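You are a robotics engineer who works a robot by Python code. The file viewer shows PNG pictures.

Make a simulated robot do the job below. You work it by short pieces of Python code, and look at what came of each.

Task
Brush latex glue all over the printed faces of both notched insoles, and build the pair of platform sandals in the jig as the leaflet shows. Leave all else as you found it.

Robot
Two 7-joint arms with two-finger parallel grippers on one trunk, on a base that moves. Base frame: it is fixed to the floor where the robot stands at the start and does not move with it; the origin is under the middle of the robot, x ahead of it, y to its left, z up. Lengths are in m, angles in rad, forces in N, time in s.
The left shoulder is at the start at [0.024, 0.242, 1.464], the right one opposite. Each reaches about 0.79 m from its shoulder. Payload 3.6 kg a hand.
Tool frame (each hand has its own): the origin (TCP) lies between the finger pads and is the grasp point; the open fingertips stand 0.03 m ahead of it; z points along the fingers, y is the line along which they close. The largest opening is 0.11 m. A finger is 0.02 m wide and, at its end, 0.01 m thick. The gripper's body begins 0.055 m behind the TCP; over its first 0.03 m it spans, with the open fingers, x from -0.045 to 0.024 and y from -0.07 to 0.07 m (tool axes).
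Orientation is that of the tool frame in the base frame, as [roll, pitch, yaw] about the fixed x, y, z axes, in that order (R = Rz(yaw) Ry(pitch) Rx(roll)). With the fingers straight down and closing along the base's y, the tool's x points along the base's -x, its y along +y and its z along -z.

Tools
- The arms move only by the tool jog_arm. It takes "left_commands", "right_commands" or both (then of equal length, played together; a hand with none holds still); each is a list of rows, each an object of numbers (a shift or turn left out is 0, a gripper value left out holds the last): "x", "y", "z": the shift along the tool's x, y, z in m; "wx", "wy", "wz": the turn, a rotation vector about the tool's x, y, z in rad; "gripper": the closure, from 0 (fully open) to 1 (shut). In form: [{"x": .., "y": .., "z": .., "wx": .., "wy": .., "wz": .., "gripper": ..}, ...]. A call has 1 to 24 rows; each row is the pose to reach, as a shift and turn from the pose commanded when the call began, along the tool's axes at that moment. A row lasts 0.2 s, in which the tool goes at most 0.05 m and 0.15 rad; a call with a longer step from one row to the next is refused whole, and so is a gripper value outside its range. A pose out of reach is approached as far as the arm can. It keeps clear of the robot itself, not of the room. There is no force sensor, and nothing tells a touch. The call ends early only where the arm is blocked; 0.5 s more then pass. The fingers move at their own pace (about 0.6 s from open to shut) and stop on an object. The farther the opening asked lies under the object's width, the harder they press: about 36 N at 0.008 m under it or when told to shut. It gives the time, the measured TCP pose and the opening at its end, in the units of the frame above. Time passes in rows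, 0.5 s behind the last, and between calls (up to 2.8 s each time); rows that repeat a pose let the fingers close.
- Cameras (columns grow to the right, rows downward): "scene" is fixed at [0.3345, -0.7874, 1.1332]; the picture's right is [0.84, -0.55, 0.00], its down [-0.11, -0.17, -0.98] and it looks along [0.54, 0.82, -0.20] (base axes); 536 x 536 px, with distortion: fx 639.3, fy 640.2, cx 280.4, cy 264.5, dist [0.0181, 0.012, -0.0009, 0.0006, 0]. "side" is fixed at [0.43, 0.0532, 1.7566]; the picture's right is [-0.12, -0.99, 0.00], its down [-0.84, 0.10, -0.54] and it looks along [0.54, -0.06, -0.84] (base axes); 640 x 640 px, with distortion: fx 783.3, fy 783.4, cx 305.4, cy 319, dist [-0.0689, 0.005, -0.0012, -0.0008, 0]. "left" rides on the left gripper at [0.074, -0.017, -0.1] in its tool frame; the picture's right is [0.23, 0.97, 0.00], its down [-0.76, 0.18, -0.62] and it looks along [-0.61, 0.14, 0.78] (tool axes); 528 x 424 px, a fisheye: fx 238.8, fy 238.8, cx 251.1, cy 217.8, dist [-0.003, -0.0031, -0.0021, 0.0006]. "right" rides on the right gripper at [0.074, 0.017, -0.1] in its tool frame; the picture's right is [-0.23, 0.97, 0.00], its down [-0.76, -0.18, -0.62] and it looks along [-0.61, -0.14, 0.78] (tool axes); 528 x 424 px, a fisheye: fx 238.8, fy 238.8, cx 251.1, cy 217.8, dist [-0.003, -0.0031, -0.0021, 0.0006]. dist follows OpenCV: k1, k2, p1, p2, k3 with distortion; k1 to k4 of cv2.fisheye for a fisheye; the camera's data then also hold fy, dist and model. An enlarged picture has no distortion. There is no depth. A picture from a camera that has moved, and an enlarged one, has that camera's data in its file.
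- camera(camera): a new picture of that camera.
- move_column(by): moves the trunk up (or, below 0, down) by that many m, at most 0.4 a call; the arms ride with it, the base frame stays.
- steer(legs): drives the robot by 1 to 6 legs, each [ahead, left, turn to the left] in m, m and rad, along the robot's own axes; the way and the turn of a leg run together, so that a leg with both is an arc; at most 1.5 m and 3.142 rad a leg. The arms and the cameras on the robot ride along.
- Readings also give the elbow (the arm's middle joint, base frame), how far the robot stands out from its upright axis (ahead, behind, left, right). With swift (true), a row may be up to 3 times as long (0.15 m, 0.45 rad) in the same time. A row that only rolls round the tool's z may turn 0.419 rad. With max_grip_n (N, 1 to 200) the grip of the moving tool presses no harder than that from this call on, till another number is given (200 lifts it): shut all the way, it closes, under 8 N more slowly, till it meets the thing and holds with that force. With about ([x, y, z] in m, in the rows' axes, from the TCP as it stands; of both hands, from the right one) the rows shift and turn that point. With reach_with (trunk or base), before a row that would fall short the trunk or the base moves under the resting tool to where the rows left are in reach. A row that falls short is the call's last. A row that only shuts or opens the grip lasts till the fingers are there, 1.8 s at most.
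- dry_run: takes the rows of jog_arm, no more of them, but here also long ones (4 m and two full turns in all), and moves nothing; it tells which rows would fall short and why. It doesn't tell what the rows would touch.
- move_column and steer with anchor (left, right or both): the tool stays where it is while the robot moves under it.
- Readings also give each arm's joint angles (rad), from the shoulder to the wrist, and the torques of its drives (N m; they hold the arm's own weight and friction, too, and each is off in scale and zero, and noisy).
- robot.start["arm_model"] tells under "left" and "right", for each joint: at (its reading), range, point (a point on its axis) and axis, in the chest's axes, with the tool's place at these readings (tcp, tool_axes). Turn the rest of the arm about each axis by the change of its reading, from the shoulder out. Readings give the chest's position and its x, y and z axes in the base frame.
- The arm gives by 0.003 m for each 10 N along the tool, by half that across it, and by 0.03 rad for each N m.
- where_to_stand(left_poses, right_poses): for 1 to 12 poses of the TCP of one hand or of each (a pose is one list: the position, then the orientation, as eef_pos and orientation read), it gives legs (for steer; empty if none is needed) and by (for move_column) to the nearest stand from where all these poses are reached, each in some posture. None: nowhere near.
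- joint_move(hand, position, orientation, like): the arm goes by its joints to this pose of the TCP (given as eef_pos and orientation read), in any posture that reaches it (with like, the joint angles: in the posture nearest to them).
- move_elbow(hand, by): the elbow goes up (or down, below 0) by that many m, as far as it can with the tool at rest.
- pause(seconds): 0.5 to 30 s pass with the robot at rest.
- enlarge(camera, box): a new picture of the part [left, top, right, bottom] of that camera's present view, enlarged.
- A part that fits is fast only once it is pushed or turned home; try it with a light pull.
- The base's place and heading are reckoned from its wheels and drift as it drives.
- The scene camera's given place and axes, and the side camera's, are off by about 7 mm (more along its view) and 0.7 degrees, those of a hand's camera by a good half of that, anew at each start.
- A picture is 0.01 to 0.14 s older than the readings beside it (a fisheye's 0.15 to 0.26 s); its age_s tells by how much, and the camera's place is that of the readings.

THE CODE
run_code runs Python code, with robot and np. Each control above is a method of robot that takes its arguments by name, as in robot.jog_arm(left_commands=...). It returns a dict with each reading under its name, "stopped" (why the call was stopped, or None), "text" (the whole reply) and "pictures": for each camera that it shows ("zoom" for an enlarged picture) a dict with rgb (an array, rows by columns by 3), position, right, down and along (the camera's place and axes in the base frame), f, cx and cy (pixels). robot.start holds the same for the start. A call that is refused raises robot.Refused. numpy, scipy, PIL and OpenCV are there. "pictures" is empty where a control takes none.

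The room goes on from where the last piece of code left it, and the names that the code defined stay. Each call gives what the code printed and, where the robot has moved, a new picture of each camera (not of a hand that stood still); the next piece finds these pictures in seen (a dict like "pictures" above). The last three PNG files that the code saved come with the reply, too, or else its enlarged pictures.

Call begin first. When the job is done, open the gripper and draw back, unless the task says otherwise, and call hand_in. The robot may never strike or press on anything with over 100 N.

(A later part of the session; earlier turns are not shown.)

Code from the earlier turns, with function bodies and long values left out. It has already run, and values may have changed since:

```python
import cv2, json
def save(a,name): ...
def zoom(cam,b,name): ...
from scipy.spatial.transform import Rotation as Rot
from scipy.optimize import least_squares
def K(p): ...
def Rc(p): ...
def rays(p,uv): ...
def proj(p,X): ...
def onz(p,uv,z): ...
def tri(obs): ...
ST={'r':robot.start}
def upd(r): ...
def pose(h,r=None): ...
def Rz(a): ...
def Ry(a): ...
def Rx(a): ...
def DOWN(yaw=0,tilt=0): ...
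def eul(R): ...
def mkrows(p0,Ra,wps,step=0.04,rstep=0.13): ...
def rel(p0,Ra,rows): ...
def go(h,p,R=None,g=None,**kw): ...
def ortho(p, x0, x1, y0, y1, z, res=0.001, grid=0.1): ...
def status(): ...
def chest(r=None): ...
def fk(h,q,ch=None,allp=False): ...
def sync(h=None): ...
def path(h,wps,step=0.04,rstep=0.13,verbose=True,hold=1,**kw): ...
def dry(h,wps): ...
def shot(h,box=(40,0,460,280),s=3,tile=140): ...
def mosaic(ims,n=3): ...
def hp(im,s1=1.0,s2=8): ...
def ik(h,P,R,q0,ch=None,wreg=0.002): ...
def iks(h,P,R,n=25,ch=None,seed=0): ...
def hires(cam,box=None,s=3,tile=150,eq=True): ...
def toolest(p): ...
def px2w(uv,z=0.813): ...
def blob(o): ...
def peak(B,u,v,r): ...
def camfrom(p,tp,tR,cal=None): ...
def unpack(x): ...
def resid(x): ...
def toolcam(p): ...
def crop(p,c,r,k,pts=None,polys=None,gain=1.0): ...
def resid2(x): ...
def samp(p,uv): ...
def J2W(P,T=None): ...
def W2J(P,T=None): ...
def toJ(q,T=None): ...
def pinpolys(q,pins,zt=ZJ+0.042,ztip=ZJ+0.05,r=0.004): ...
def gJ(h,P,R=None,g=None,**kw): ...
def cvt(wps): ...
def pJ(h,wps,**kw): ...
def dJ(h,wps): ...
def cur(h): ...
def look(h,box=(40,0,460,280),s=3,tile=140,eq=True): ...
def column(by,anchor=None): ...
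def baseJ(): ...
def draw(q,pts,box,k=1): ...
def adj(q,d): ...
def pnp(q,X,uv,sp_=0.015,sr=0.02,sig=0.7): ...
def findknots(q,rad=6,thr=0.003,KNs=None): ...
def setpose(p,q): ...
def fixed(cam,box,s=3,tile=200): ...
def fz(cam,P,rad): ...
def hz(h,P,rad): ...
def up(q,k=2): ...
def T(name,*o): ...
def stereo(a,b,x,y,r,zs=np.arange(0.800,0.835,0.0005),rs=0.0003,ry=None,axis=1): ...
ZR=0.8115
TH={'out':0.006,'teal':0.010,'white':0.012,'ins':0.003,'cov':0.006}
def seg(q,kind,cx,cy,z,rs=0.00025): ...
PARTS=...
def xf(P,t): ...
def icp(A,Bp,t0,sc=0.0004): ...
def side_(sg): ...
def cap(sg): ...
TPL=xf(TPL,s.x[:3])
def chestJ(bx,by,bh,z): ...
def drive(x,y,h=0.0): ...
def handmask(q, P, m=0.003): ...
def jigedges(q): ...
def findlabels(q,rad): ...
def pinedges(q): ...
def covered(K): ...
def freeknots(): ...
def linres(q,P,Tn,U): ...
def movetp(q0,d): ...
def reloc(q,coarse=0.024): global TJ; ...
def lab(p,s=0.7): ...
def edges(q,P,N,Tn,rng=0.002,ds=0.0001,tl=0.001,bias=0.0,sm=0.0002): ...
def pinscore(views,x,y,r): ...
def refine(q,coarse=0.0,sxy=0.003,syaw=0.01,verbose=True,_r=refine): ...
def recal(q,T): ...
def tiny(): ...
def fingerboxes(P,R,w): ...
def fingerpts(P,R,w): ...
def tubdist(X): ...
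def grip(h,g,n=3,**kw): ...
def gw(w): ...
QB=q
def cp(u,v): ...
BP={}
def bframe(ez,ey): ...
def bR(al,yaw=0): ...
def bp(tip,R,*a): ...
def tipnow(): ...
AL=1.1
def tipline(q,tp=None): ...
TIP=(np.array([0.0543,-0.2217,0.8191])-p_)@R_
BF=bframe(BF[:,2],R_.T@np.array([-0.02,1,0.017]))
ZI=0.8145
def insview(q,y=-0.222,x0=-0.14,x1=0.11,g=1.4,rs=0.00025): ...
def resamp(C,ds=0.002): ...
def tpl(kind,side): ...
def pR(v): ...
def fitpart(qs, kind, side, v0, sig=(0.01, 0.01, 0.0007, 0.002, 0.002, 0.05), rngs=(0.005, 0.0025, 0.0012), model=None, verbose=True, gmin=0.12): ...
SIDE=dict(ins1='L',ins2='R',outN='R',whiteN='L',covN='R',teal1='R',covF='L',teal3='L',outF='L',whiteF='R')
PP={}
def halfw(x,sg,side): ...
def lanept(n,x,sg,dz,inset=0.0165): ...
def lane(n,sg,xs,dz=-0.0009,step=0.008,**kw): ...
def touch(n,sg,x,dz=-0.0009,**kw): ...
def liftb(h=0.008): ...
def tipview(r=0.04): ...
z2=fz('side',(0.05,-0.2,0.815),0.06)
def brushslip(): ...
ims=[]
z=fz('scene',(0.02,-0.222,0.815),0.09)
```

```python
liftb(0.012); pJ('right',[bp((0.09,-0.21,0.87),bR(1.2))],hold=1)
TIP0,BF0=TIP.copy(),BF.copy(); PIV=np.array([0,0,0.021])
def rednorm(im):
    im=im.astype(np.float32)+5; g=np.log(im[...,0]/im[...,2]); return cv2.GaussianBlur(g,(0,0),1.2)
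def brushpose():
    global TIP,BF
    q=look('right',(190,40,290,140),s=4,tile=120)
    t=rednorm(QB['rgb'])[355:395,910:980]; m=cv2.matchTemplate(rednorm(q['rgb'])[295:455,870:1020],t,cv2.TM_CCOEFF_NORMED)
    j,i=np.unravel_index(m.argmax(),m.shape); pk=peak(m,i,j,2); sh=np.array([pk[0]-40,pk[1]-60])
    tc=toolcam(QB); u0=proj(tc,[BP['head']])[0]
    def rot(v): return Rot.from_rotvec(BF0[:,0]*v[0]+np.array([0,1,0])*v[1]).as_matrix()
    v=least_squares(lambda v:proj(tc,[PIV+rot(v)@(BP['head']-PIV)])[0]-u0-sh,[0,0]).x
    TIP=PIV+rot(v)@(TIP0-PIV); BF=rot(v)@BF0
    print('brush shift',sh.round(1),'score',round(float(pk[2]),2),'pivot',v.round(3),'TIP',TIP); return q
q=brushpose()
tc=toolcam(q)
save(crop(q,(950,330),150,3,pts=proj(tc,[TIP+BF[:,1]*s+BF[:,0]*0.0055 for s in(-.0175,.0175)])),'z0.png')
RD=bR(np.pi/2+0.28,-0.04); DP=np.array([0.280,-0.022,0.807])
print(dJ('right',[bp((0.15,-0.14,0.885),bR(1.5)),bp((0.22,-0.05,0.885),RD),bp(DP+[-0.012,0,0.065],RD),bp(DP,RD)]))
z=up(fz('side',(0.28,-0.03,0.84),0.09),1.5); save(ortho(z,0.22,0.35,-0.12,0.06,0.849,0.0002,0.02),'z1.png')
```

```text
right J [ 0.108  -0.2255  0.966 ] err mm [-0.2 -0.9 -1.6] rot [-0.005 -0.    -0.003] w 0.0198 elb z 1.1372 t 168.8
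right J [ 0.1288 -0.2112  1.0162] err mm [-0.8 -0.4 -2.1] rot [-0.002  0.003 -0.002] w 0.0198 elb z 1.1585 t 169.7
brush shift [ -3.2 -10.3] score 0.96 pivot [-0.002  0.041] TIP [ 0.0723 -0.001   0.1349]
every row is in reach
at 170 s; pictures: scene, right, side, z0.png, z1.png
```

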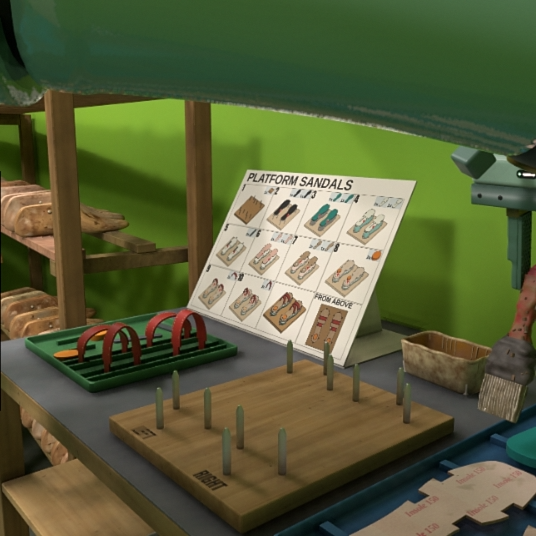

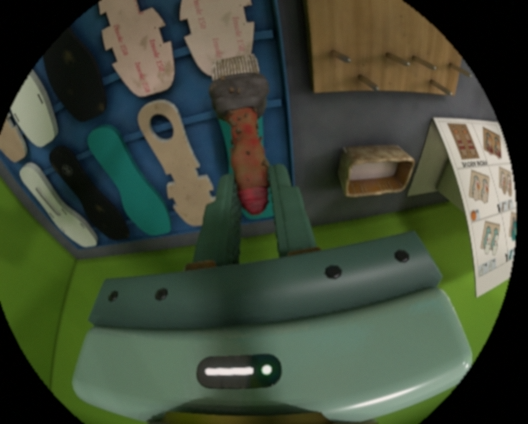

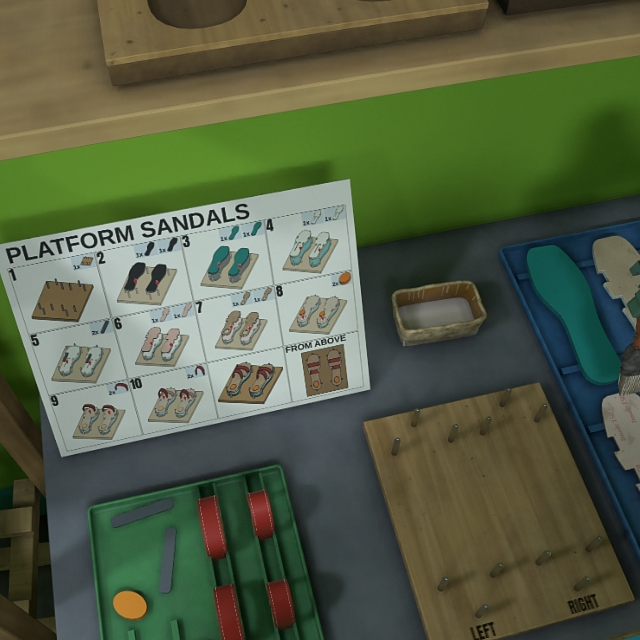

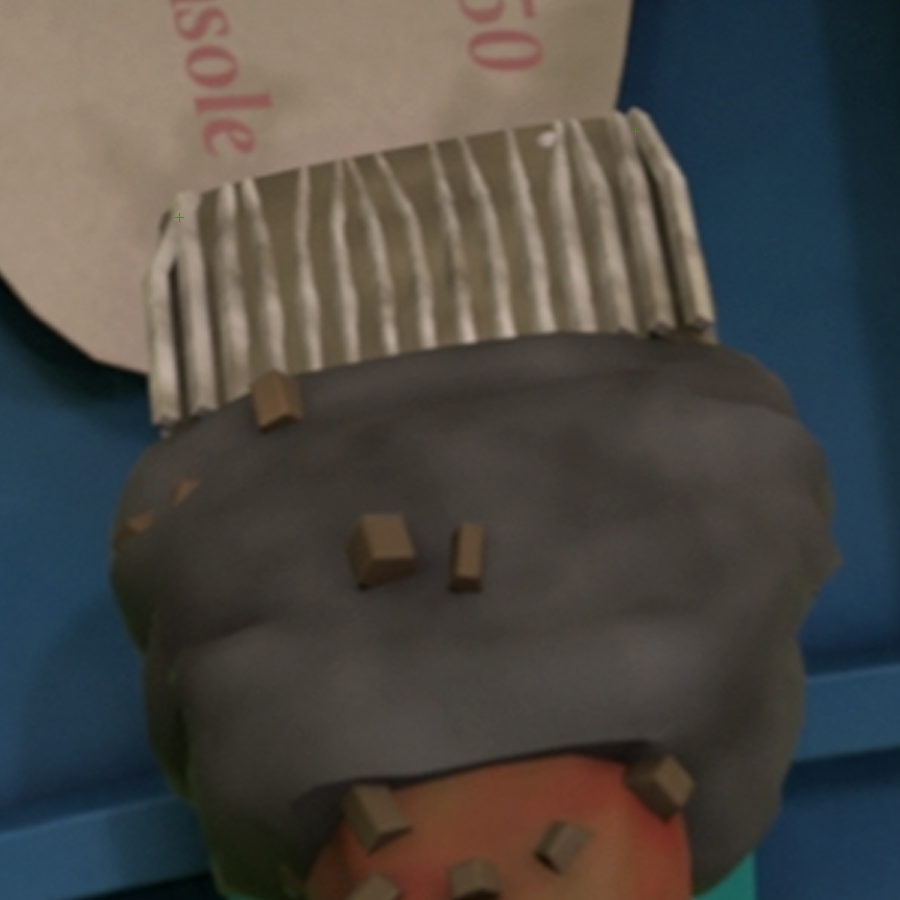

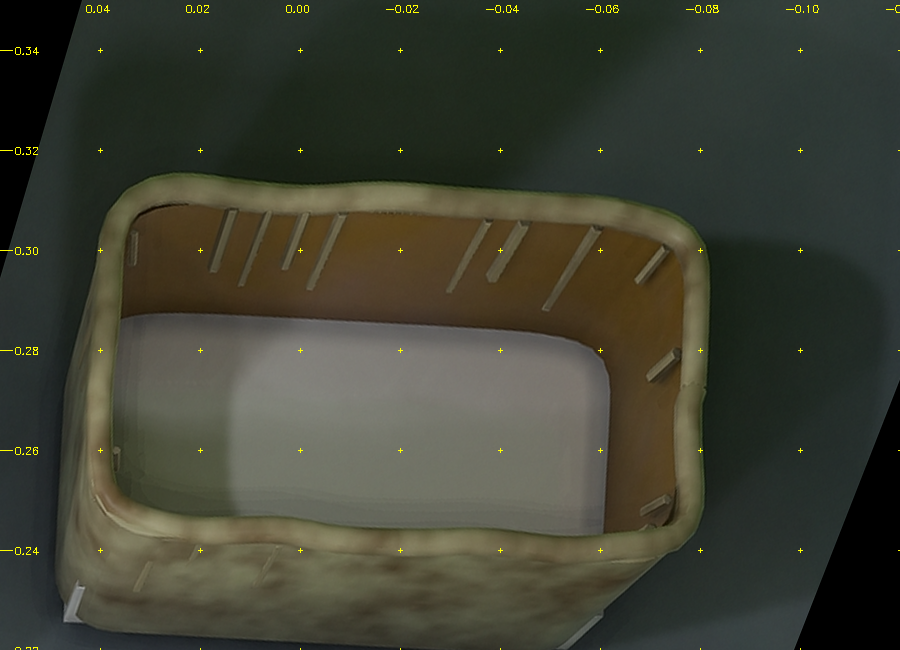

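```python
DP=np.array([0.284,-0.021,0.808])
def dip(show=False):
    RD=bR(np.pi/2+0.28,-0.04); t=tipnow(); ims=[]
    w=[] if t[2]>0.86 else [bp([t[0],t[1],0.868],cur('right')[1])]
    w+=[bp((0.15,-0.15,0.885),bR(1.5)),bp((0.215,-0.06,0.885),RD),bp(DP+[-0.010,0,0.062],RD)]
    assert pJ('right',w,hold=0)['ok']
    assert pJ('right',[bp(DP+[-0.002,0,0.02],RD,None,0.015),bp(DP,RD,None,0.007)],hold=5)['ok']
    if show: ims.append(fz('side',(0.28,-0.03,0.84),0.09)['rgb'])
    pJ('right',[bp(DP+[-0.002,0,0.022],RD,None,0.008)],hold=6)
    pJ('right',[bp(DP+[-0.010,0,0.062],RD,None,0.02)],hold=2)
    if show: ims.append(fz('side',(0.28,-0.03,0.86),0.09)['rgb']); save(np.hstack(ims),'z0.png')
def fromtub(y): 
    assert pJ('right',[bp((0.215,-0.06,0.885),bR(1.7)),bp((0.15,-0.15,0.885),bR(1.4)),bp((0.08,-0.21,0.86),bR(AL)),bp((0.07,y,0.845),bR(AL))],hold=0)['ok']
dip(True); save(tipview(),'z1.png')
```

```text
right J [ 0.2152 -0.021   1.009 ] err mm [ 0.1 -1.6 -2.3] rot [ 0.001 -0.001 -0.001] w 0.0198 elb z 1.1121 t 171.8
right J [ 0.2253 -0.0188  0.948 ] err mm [ 0.2  0.6 -1.3] rot [-0.    -0.    -0.002] w 0.0198 elb z 1.0934 t 174.1
right J [ 0.2235 -0.0187  0.9709] err mm [ 0.4  0.7 -0.4] rot [-0.    -0.    -0.002] w 0.0198 elb z 1.0999 t 176.0
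right J [ 0.2148 -0.0198  1.0095] err mm [-0.3 -0.3 -1.8] rot [-0.    -0.    -0.002] w 0.0198 elb z 1.1164 t 177.1
at 177 s; pictures: scene, right, side, z0.png, z1.png
```

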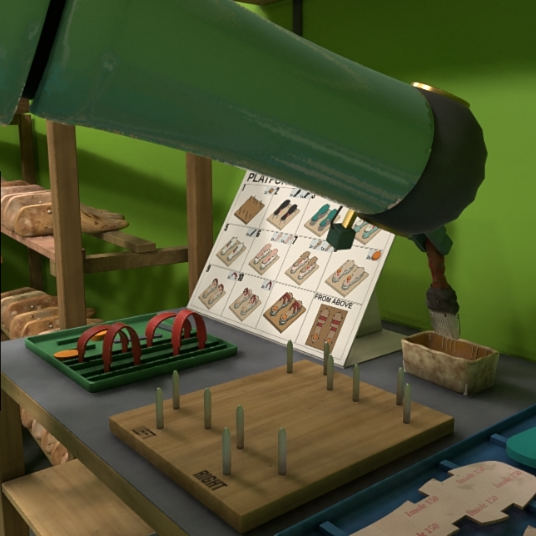

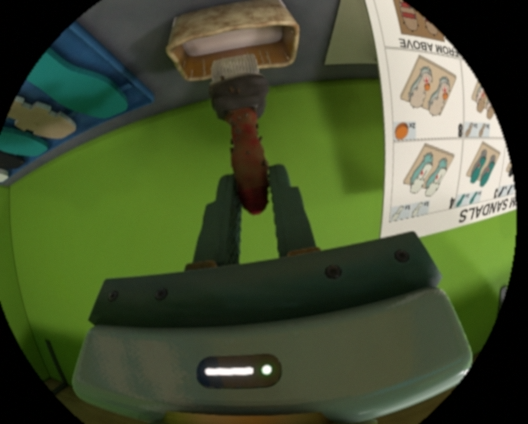

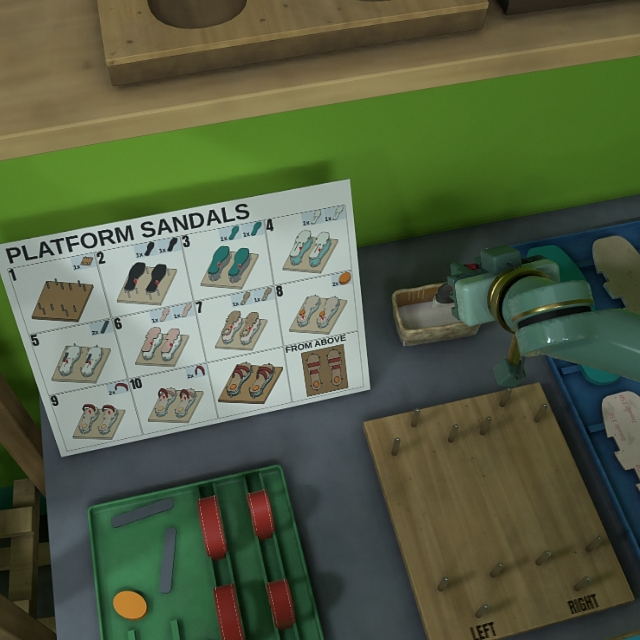

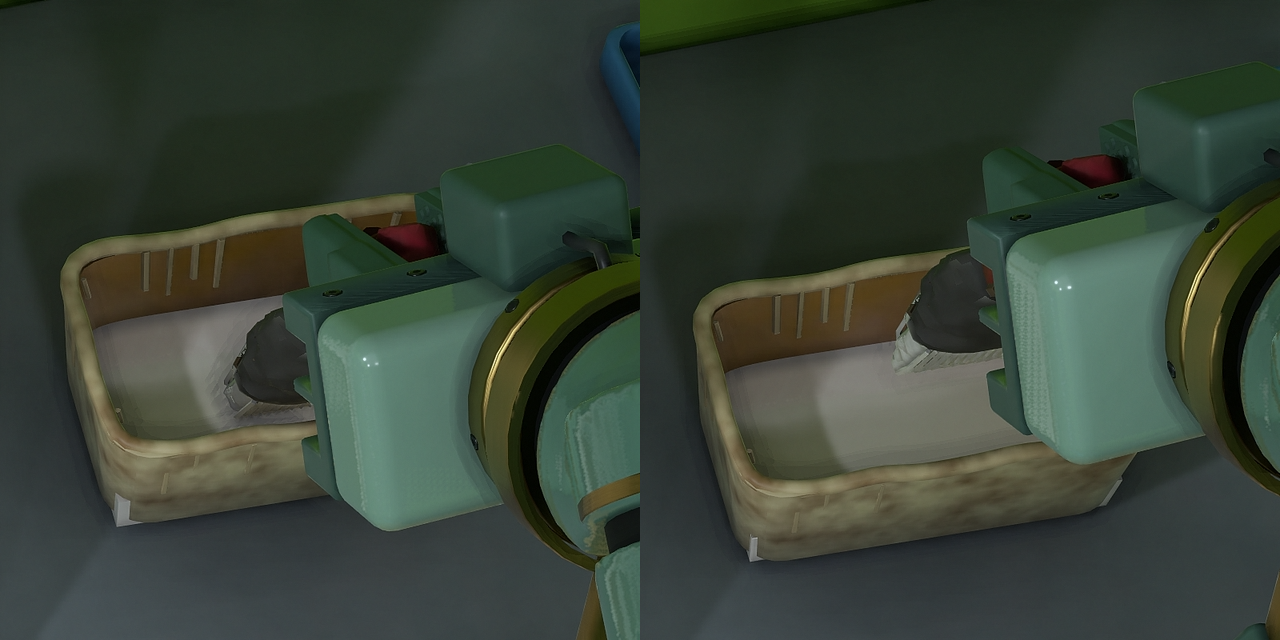

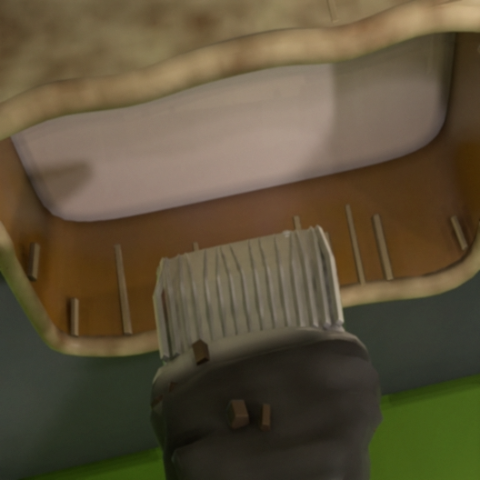

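```python
AL=1.17
PP['ins1'][0]+=0.001
def dzf(x): return np.interp(x,[-0.118,-0.085,0,0.085,0.118],[-2.4,-2.8,-2.5,-2.1,-1.7])/1000
def stroke(n,sg,xs,step=0.007,ex=0.0,**kw):
    ims=[]; touch(n,sg,xs[0],dzf(xs[0])+ex,**kw); ims.append(tipview(0.035))
    for a,b in zip(xs[:-1],xs[1:]):
        k=max(1,int(np.ceil(abs(b-a)/step))); w=[lanept(n,x,sg,dzf(x)+ex,**kw) for x in np.linspace(a,b,k+1)[1:]]
        assert pJ('right',w,hold=0)['ok']; ims.append(tipview(0.035))
    p,R=cur('right'); pJ('right',[(p+[0,0,0.003],R,None,0.001),(p+[0,0,0.015],R)],hold=0)
    return ims
fromtub(-0.222)
ims=stroke('ins1',1,[0.1145,0.07,0.025,-0.03,-0.075,-0.113])
save(mosaic(ims),'z0.png'); brushpose()
```

```text
right J [ 0.1133 -0.2244  0.9909] err mm [ 0.1 -1.7 -1. ] rot [ 0.002  0.002 -0.001] w 0.0198 elb z 1.1425 t 179.1
right J [ 0.1419 -0.22    0.9588] err mm [-0.8 -0.3 -0.8] rot [-0.002  0.    -0.003] w 0.0198 elb z 1.125 t 180.6
right J [ 0.0983 -0.2054  0.9582] err mm [ 0.1  0.1 -1. ] rot [-0.005 -0.003  0.001] w 0.0198 elb z 1.1252 t 182.5
right J [ 0.0533 -0.2052  0.9578] err mm [ 0.1 -0.8 -1.2] rot [-0.001 -0.002 -0.003] w 0.0198 elb z 1.1258 t 184.2
right J [-0.0009 -0.2141  0.9574] err mm [ 0.9 -0.1 -1.3] rot [-0.001 -0.002 -0.001] w 0.0198 elb z 1.1293 t 186.1
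right J [-0.0487 -0.2142  0.9575] err mm [-1.9 -0.5 -1.1] rot [-0.001 -0.002 -0.001] w 0.0198 elb z 1.1382 t 187.8
right J [-0.0857 -0.2205  0.9578] err mm [-0.8 -1.  -1.1] rot [ 0.001 -0.001 -0.001] w 0.0198 elb z 1.1453 t 189.4
right J [-0.0865 -0.2185  0.9737] err mm [-1.6  1.  -0.2] rot [-0.002 -0.003  0.002] w 0.0198 elb z 1.1517 t 190.6
brush shift [ -7.8 -18.5] score 0.92 pivot [0.    0.077] TIP [ 0.0763 -0.0013  0.1323]
at 191 s; pictures: scene, right, side, z0.png
```

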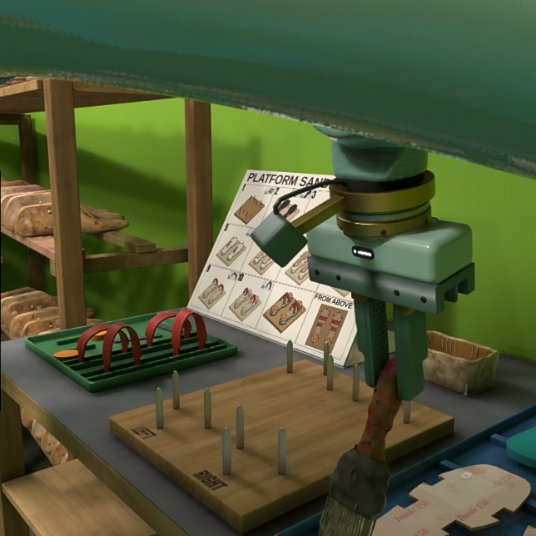

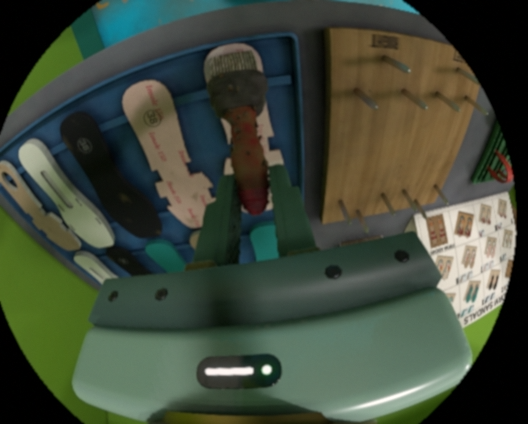

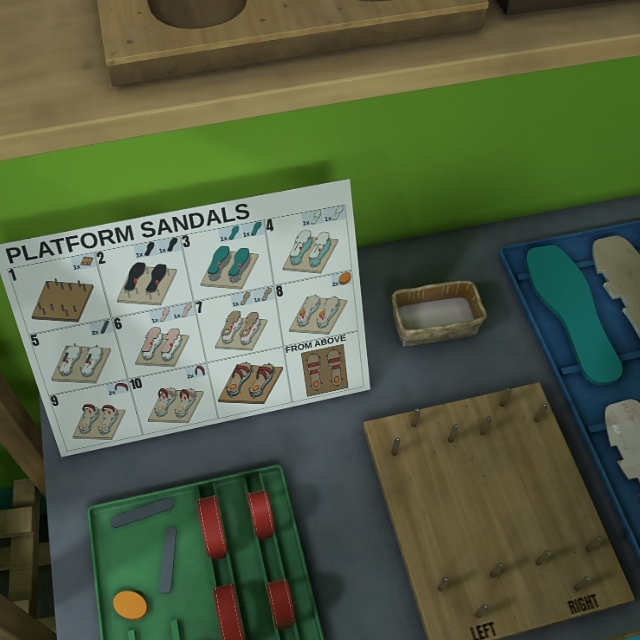

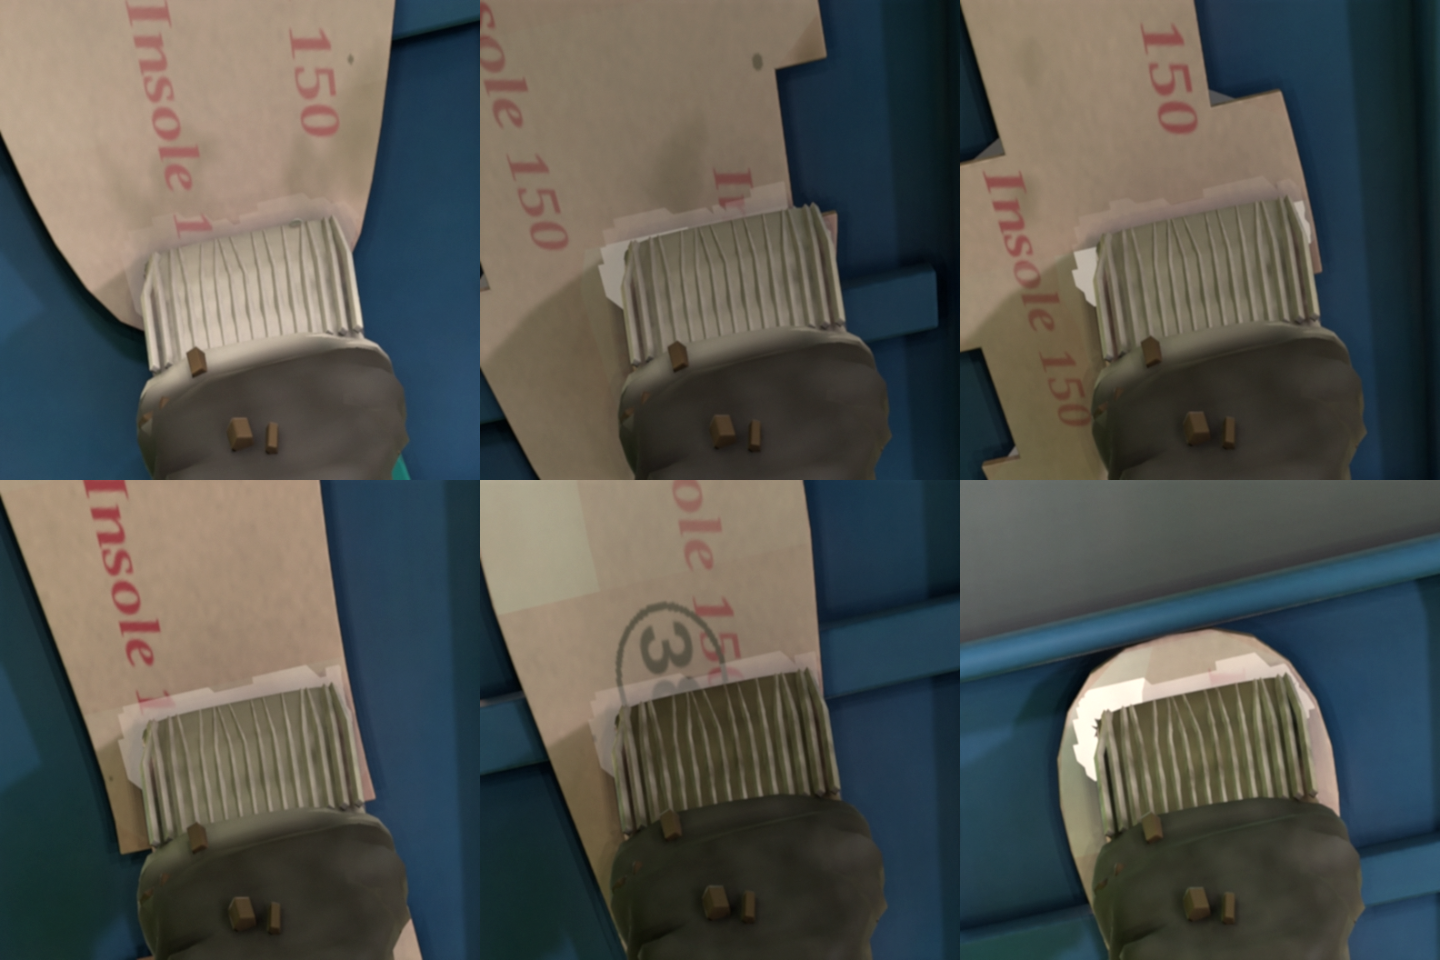

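```python
def overview(y,show=True):
    pJ('right',[bp((tipnow()[0],tipnow()[1],0.86),cur('right')[1]),bp((0.125,y,0.885),bR(1.0-0.3))],hold=1) if False else None
    R=DOWN(0,0.0); 
    pJ('right',[(cur('right')[0]+[0,0,0.03],cur('right')[1]),((0.0,y+0.075,1.03),DOWN(0.0,-0.1))],hold=2)
    return look('right',(60,0,330,210),s=4,tile=105)
q=overview(-0.25); 
z=fz('scene',(0.02,-0.222,0.815),0.09)
save(np.hstack([insview(q,x0=-0.15,g=1.3),insview(z,x0=-0.15,g=1.3),insview(q,y=-0.318,x0=-0.15,g=1.3)]),'z0.png')
save(up(z,1.8)['rgb'],'z1.png')
```

```text
right J [-0.0008 -0.1729  1.0287] err mm [-0.8  2.1 -1.3] rot [-0.002  0.    -0.001] w 0.0198 elb z 1.1739 t 192.1
at 192 s; pictures: scene, right, side, z0.png, z1.png
```

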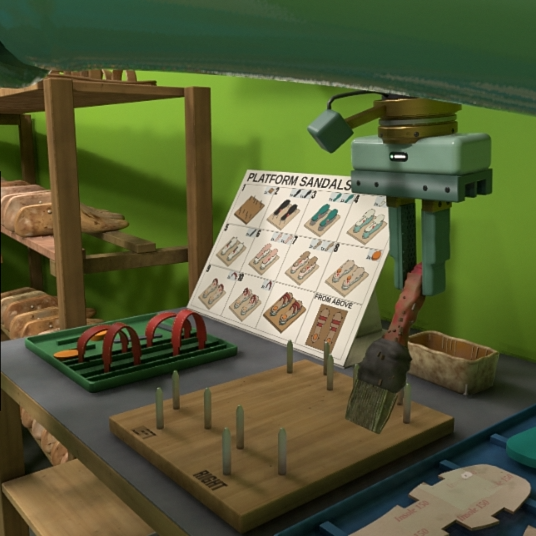

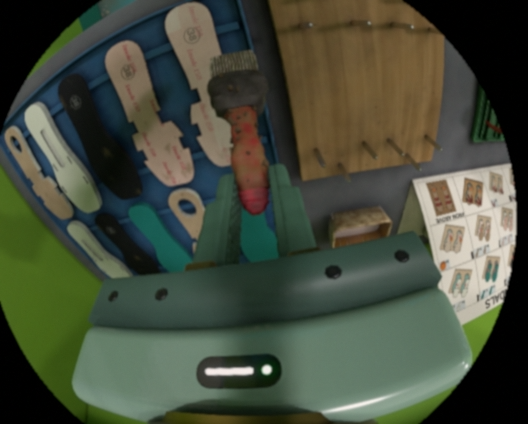

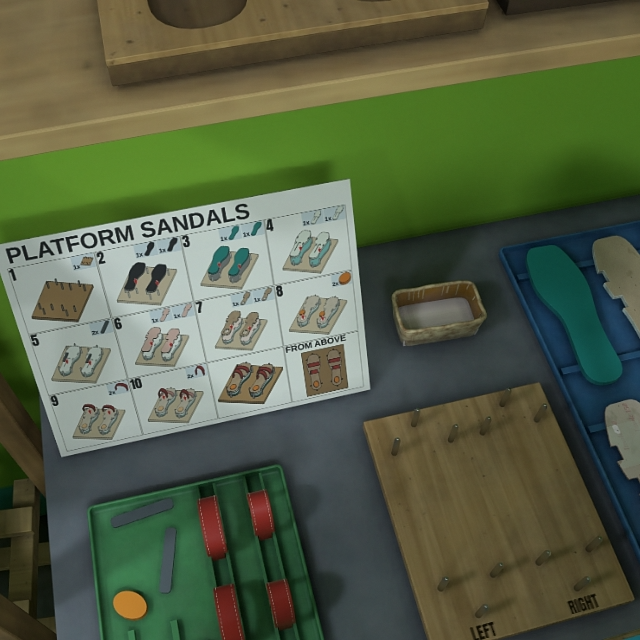

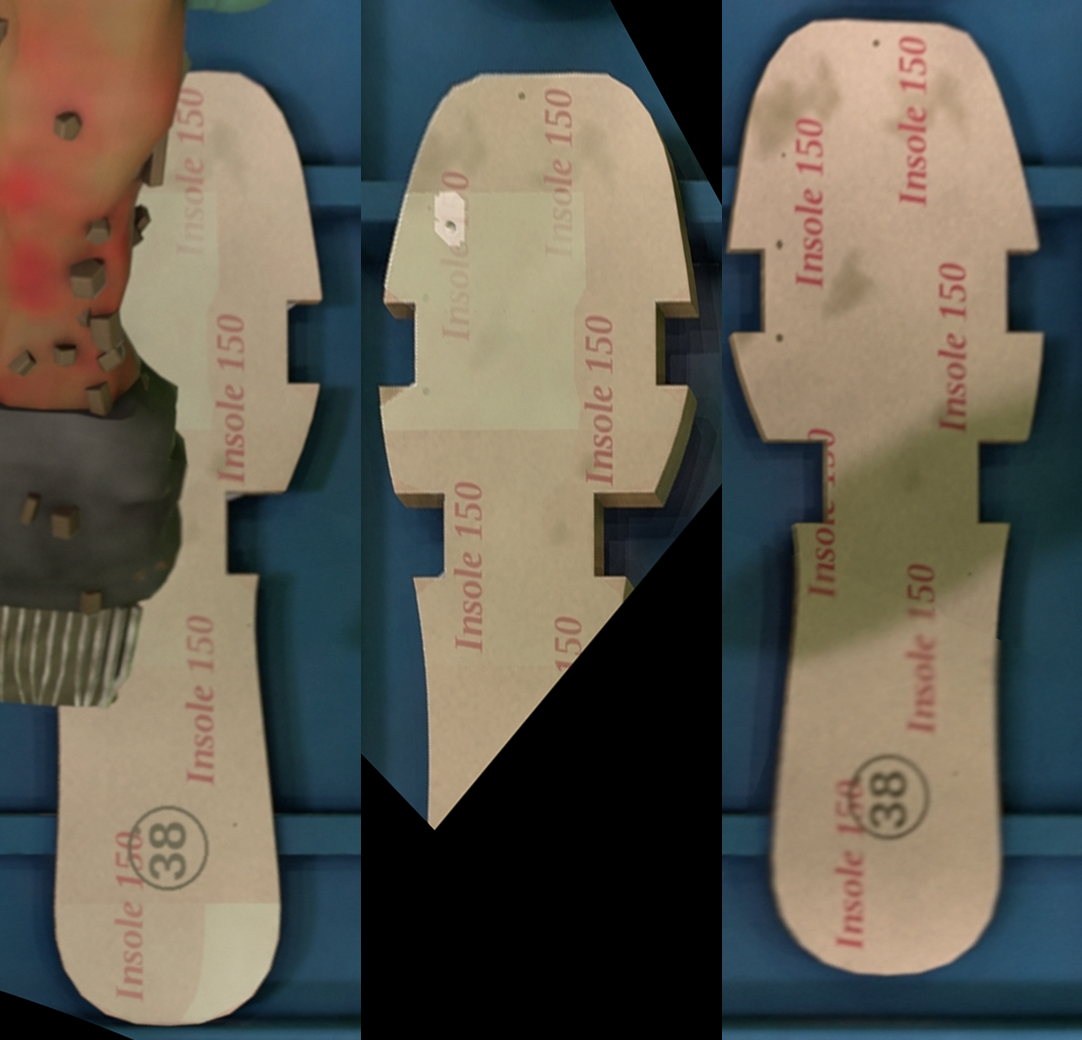

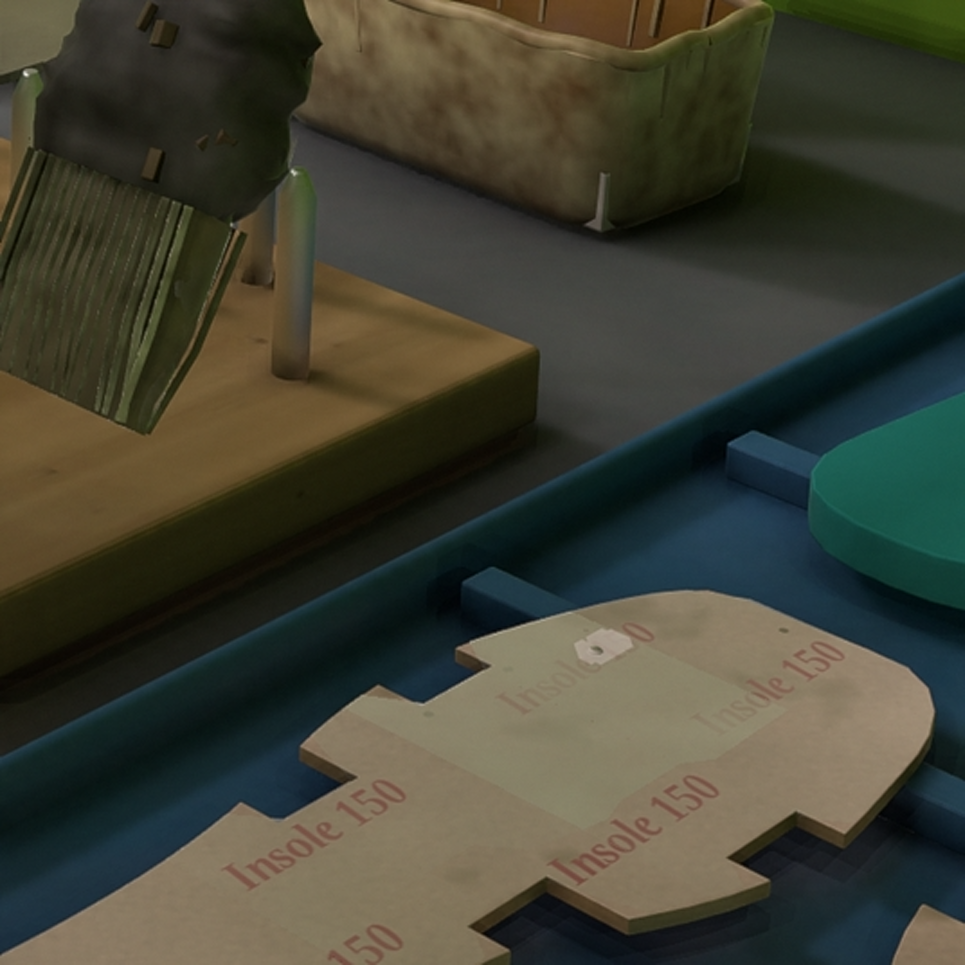

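```python
def refit(n,q,**kw):
    v=PP[n].copy(); k=PARTS[n][0]; v[2]=ZR+TH[k]; v[3:5]=0
    PP[n]=fitpart(q,k,SIDE[n],v,sig=(.02,.01,.001,.002,.002,.08),**kw); return PP[n]
PP['ins1'][0]-=0.012
refit('ins1',q); refit('ins2',q)
def lanept(n,x,sg,dz,inset=0.0165,roll=0.012):
    v=PP[n]; off=0 if sg==0 else sg*max(0.004,halfw(x,sg,SIDE[n])-inset)
    p=xf([[x,off]],[v[0],v[1],v[5]])[0]; R=Rx(roll*sg)@bR(AL,v[5])
    return bp((p[0],p[1],ZI+dz),R)
def dzf(x): return np.interp(x,[-0.118,-0.085,0,0.085,0.118],[-1.6,-2.0,-1.9,-1.7,-1.4])/1000
AL=1.25
dip(); fromtub(-0.24)
ims=stroke('ins1',-1,[0.1145,0.05,-0.015],step=0.008)
save(mosaic(ims),'z0.png'); brushpose()
def overview(y):
    p,R=cur('right'); pJ('right',[(p+[0,0,0.03],R),((0.0,y+0.10,1.04),DOWN(0.0,-0.1))],hold=2)
    return look('right',(60,0,300,210),s=4,tile=120)
q=overview(-0.225); refit('ins1',q)
z=fz('scene',(0.02,-0.222,0.815),0.09)
save(np.hstack([insview(q,x0=-0.16,g=1.3),insview(z,x0=-0.16,g=1.3)]),'z1.png')
```

```text
fit ins L mm [ -27.5 -219.1  814.7] mrad [ 0.5 -1.8 -3.7] grow -1.15 n 180 inl 0.84
fit ins R mm [ -14.7 -313.6  815.8] mrad [ 0.3 -3.2  5.4] grow -1.27 n 227 inl 0.97
right J [ 0.2149 -0.0187  1.0087] err mm [ 0.2  0.8 -2. ] rot [ 0.003  0.004 -0.002] w 0.0199 elb z 1.1023 t 195.1
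right J [ 0.2258 -0.0188  0.9483] err mm [ 1.2  0.7 -0.4] rot [-0.002 -0.004 -0.003] w 0.0199 elb z 1.0815 t 197.5
right J [ 0.2237 -0.0187  0.9703] err mm [ 1.   0.8 -0.4] rot [-0.002 -0.004 -0.003] w 0.0199 elb z 1.0887 t 199.9
right J [ 0.2152 -0.0199  1.0089] err mm [ 0.5 -0.4 -1.8] rot [-0.003 -0.003  0.001] w 0.0199 elb z 1.0977 t 201.0
right J [ 0.1008 -0.2403  0.9933] err mm [ 0.2  0.6 -1.3] rot [ 0.001  0.003 -0.004] w 0.0198 elb z 1.1263 t 203.3
right J [ 0.1183 -0.228   0.9622] err mm [ 0.8  0.  -0.5] rot [ 0.001  0.001 -0.001] w 0.0198 elb z 1.1103 t 204.7
right J [ 0.0519 -0.2413  0.9619] err mm [-1.1 -1.2 -0.4] rot [ 0.003 -0.001 -0.003] w 0.0198 elb z 1.1171 t 206.9
right J [-0.0116 -0.2234  0.9624] err mm [ 0.3 -0.6  0.2] rot [-0.001 -0.    -0.003] w 0.0198 elb z 1.1239 t 208.9
right J [-0.0125 -0.2231  0.9766] err mm [-0.6 -0.3 -0.6] rot [-0.001  0.002 -0.003] w 0.0198 elb z 1.1302 t 210.1
brush shift [ -8.9 -19.9] score 0.93 pivot [0.001 0.083] TIP [ 0.077  -0.0015  0.1318]
right J [ 0.0008 -0.1244  1.0396] err mm [ 0.8  0.6 -0.4] rot [0.001 0.001 0.004] w 0.0198 elb z 1.174 t 211.7
fit ins L mm [ -27.3 -219.1  815.5] mrad [ 1.  -2.4  1.2] grow -1.1 n 227 inl 0.79
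at 212 s; pictures: scene, right, side, z0.png, z1.png
```

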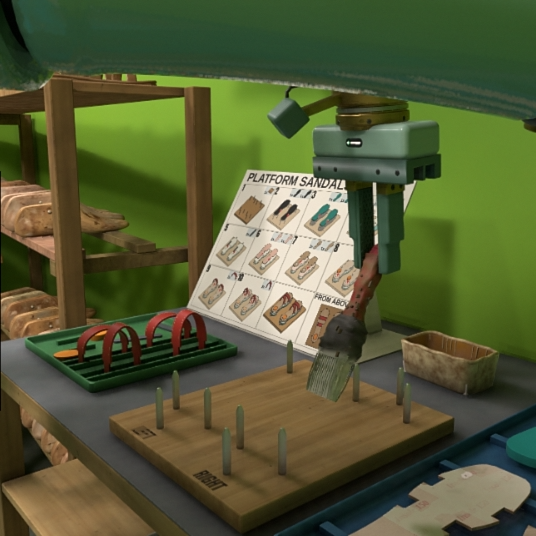

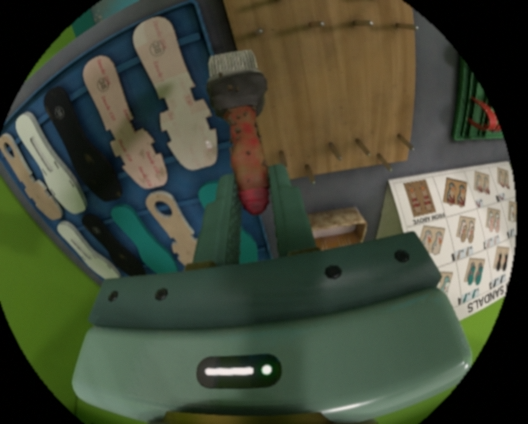

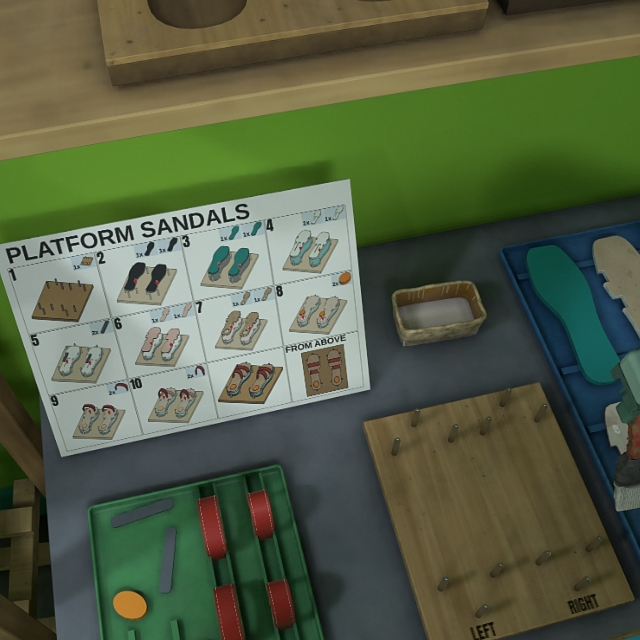

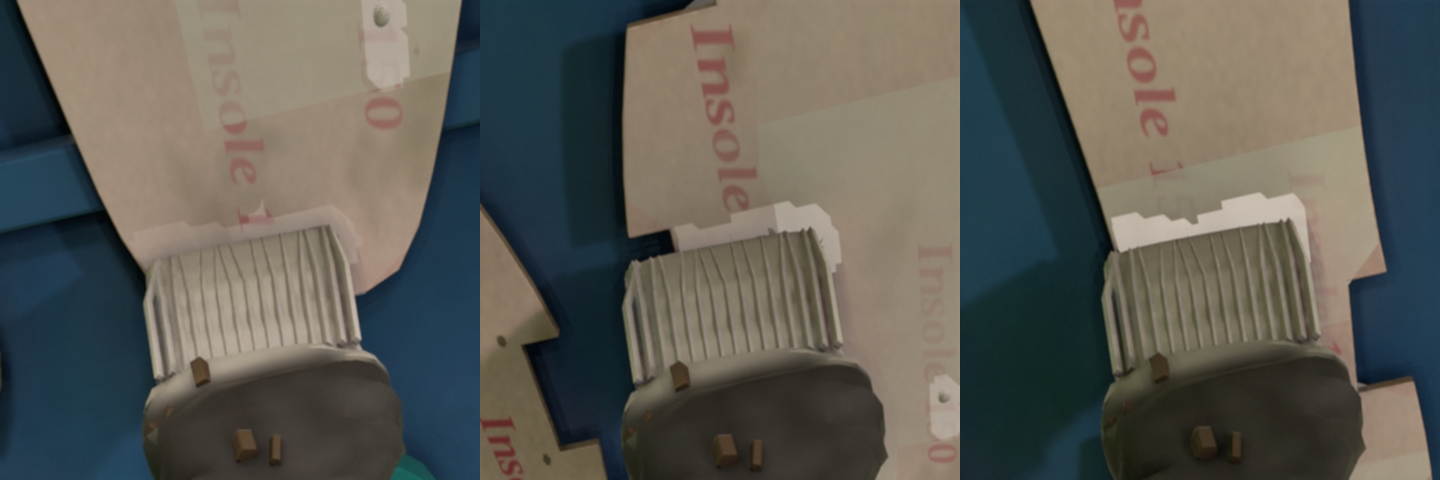

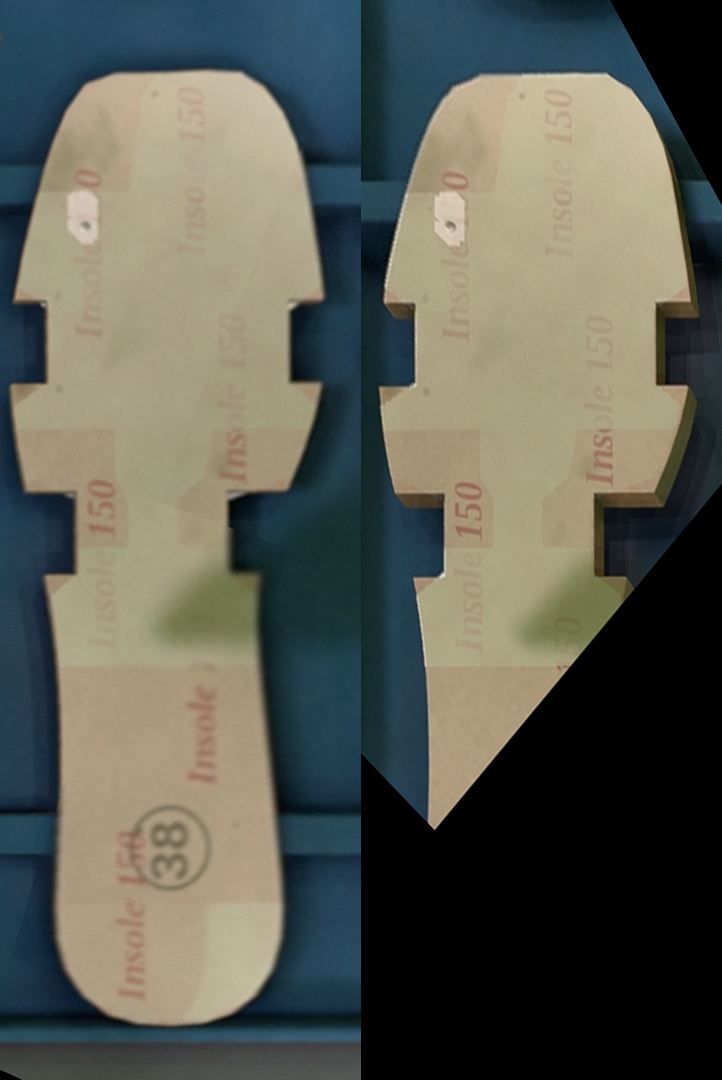

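```python
def settle(t=0.7): return upd(robot.pause(seconds=t))
def overview(y):
    p,R=cur('right'); pJ('right',[(p+[0,0,0.03],R),((0.0,y+0.09,1.04),DOWN(0.0,-0.1))],hold=1); settle()
    return look('right',(60,0,300,210),s=4,tile=120)
def spt(n,x,off,dz):
    v=PP[n]; p=xf([[x,off]],[v[0],v[1],v[5]])[0]; R=Rx(np.clip(off/0.015,-1,1)*0.010)@bR(AL,v[5]); return bp((p[0],p[1],ZI+dz),R)
def scrub(n,pts,step=0.007,ex=0.0):
    x,o=pts[0]; w=[spt(n,x,o,0.010),(*spt(n,x,o,0.002),None,0.004),(*spt(n,x,o,dzf(x)+ex),None,0.002)]
    assert pJ('right',w,hold=0)['ok']; w=[]; L=0
    for a,b in zip(pts[:-1],pts[1:]):
        a,b=np.array(a),np.array(b); d=np.linalg.norm(b-a); L+=d; k=max(1,int(np.ceil(d/step)))
        for t in np.linspace(0,1,k+1)[1:]:
            x,o=a+(b-a)*t; w.append(spt(n,x,o,dzf(x)+ex))
    assert pJ('right',w,hold=0)['ok']; im=tipview(0.035)
    p,R=cur('right'); pJ('right',[(p+[0,0,0.003],R,None,0.001),(p+[0,0,0.015],R)],hold=0); print('stroke length',round(L,3))
    return im
def check(n,ims=()):
    brushpose(); q=overview(PP[n][1]); refit(n,q)
    im=insview(q,y=PP[n][1],x0=PP[n][0]-0.125,x1=PP[n][0]+0.125,g=1.3,rs=0.0003); im=np.rot90(im,-1)
    if len(ims): t=cv2.resize(np.hstack(ims),None,fx=im.shape[0]/480,fy=im.shape[0]/480); im=np.hstack([im,t[:im.shape[0]]])
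    save(im,'z0.png'); return q
settle(); refit('ins1',look('right',(60,0,300,210),s=4,tile=120))
dip(); fromtub(-0.22)
a=scrub('ins1',[(-0.110,0.004),(-0.085,0.009),(-0.035,0.008),(-0.035,-0.004),(-0.085,-0.006),(-0.06,0.0)])
q=check('ins1',[a])
```

```text
fit ins L mm [ -27.8 -219.9  815.6] mrad [ 1.  -2.3  0.8] grow -1.11 n 227 inl 0.78
right J [ 0.2152 -0.0193  1.0109] err mm [0.6 0.2 0.3] rot [-0.005 -0.    -0.004] w 0.0198 elb z 1.0915 t 214.6
right J [ 0.2245 -0.0203  0.9479] err mm [-0.2 -0.8 -0.7] rot [-0.004 -0.    -0.003] w 0.0198 elb z 1.075 t 216.9
right J [ 0.2222 -0.0193  0.9695] err mm [-0.5  0.2 -1.1] rot [-0.004 -0.    -0.003] w 0.0198 elb z 1.0818 t 218.8
right J [ 0.2157 -0.0205  1.0101] err mm [ 1.1 -1.  -0.5] rot [-0.004 -0.    -0.003] w 0.0198 elb z 1.0937 t 220.0
right J [ 0.1004 -0.2214  0.9939] err mm [-0.1 -0.5 -0.7] rot [-0.001  0.004  0.001] w 0.0194 elb z 1.117 t 222.3
right J [-0.1066 -0.2163  0.9623] err mm [ 0.6  1.  -0.1] rot [-0.004  0.002  0.001] w 0.0194 elb z 1.1346 t 224.6
right J [-0.057  -0.22    0.9612] err mm [ 0.2  0.8 -0.9] rot [-0.008  0.     0.   ] w 0.0194 elb z 1.1251 t 230.7
right J [-0.0571 -0.2199  0.9764] err mm [ 0.1  0.9 -0.7] rot [-0.008  0.     0.002] w 0.0194 elb z 1.1313 t 232.0
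stroke length 0.163
brush shift [ -9.8 -27.2] score 0.89 pivot [-0.004  0.112] TIP [ 0.0802 -0.0008  0.1295]
right J [-0.0001 -0.1285  1.0387] err mm [-0.1  1.4 -1.3] rot [ 0.001 -0.007  0.001] w 0.0194 elb z 1.1692 t 233.5
fit ins L mm [ -28.3 -219.6  814.9] mrad [ 0.9 -2.2 -1.2] grow -1.12 n 227 inl 0.78
at 234 s; pictures: scene, right, side, z0.png
```

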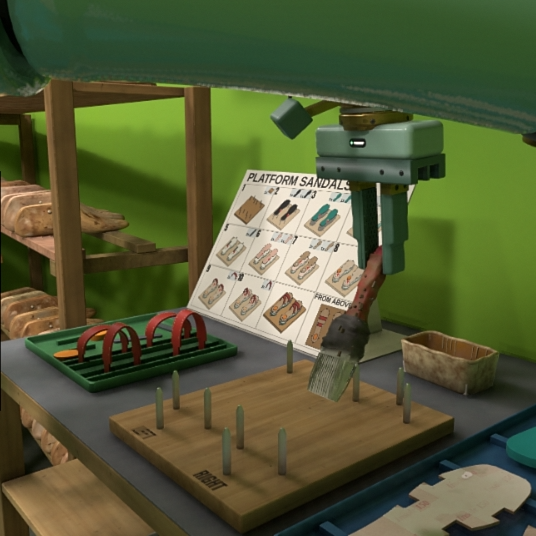

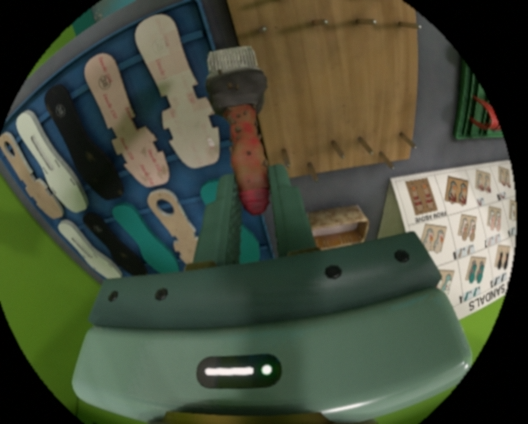

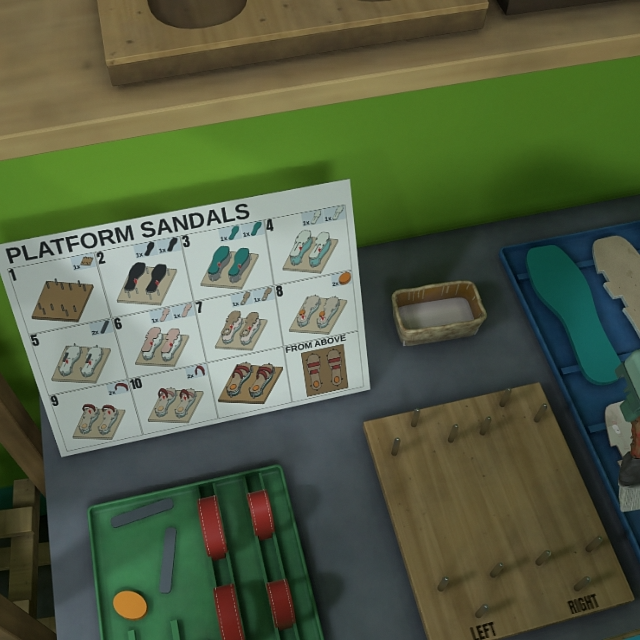

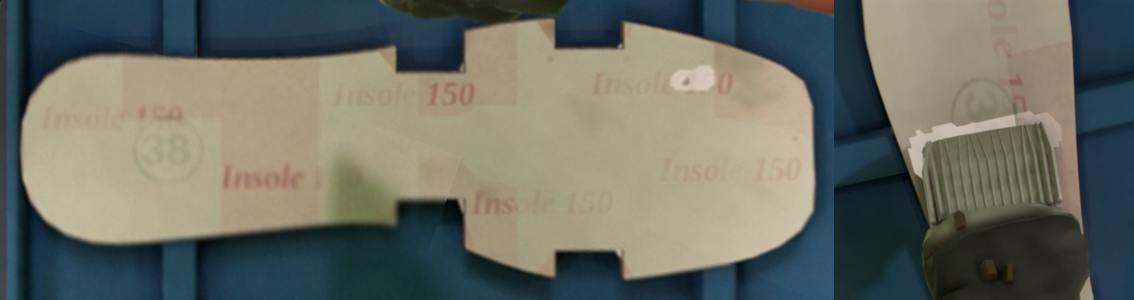

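```python
AL=1.42
pJ('right',[bp((-0.04,-0.21,0.86),bR(AL))],hold=0)
a=scrub('ins1',[(-0.028,0.004),(-0.088,0.011),(-0.05,0.008),(-0.032,0.0),(-0.06,-0.004)],step=0.006)
q=check('ins1',[a])
```

```text
right J [-0.0361 -0.2104  1.0122] err mm [-0.3  0.4 -0.1] rot [0.003 0.005 0.   ] w 0.0194 elb z 1.1337 t 235.4
right J [-0.0517 -0.2169  0.9667] err mm [ 0.4 -0.1  1.9] rot [-0.001  0.007 -0.001] w 0.0194 elb z 1.1205 t 236.6
!! stopped None err [-0.0163  0.0067  0.0026] 0.01007621463780409
['right hand out of reach, approached as far as the arm can: row 7 (row 7: joint 4 at its end (1 is at the shoulder); short by 0.007 m and 0.0 rad)', "right joints allow a turn about the tool's z of: [1.396, -4.712]", 'trunk travel left (down, up): [-0.324, 0.439]', 'robot x, y, heading: [0.253, -0.2277, 0.12]', 'stands out: [0.413, 0.316, 0.6, 0.591]']
right J [-0.0827 -0.2133  0.9674] err mm [0. 0. 0.] rot [0. 0. 0.] w 0.0195 elb z 1.1248 t 238.1
Traceback (most recent call last):
  File "code69", line 4, in <module>
    a=scrub('ins1',[(-0.028,0.004),(-0.088,0.011),(-0.05,0.008),(-0.032,0.0),(-0.06,-0.004)],step=0.006)
  File "code68", line 15, in scrub
    assert pJ('right',w,hold=0)['ok']; im=tipview(0.035)
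           ~~~~~~~~~~~~~~~~~~~~^^^^^^
AssertionError
at 238 s; pictures: scene, right, side
```

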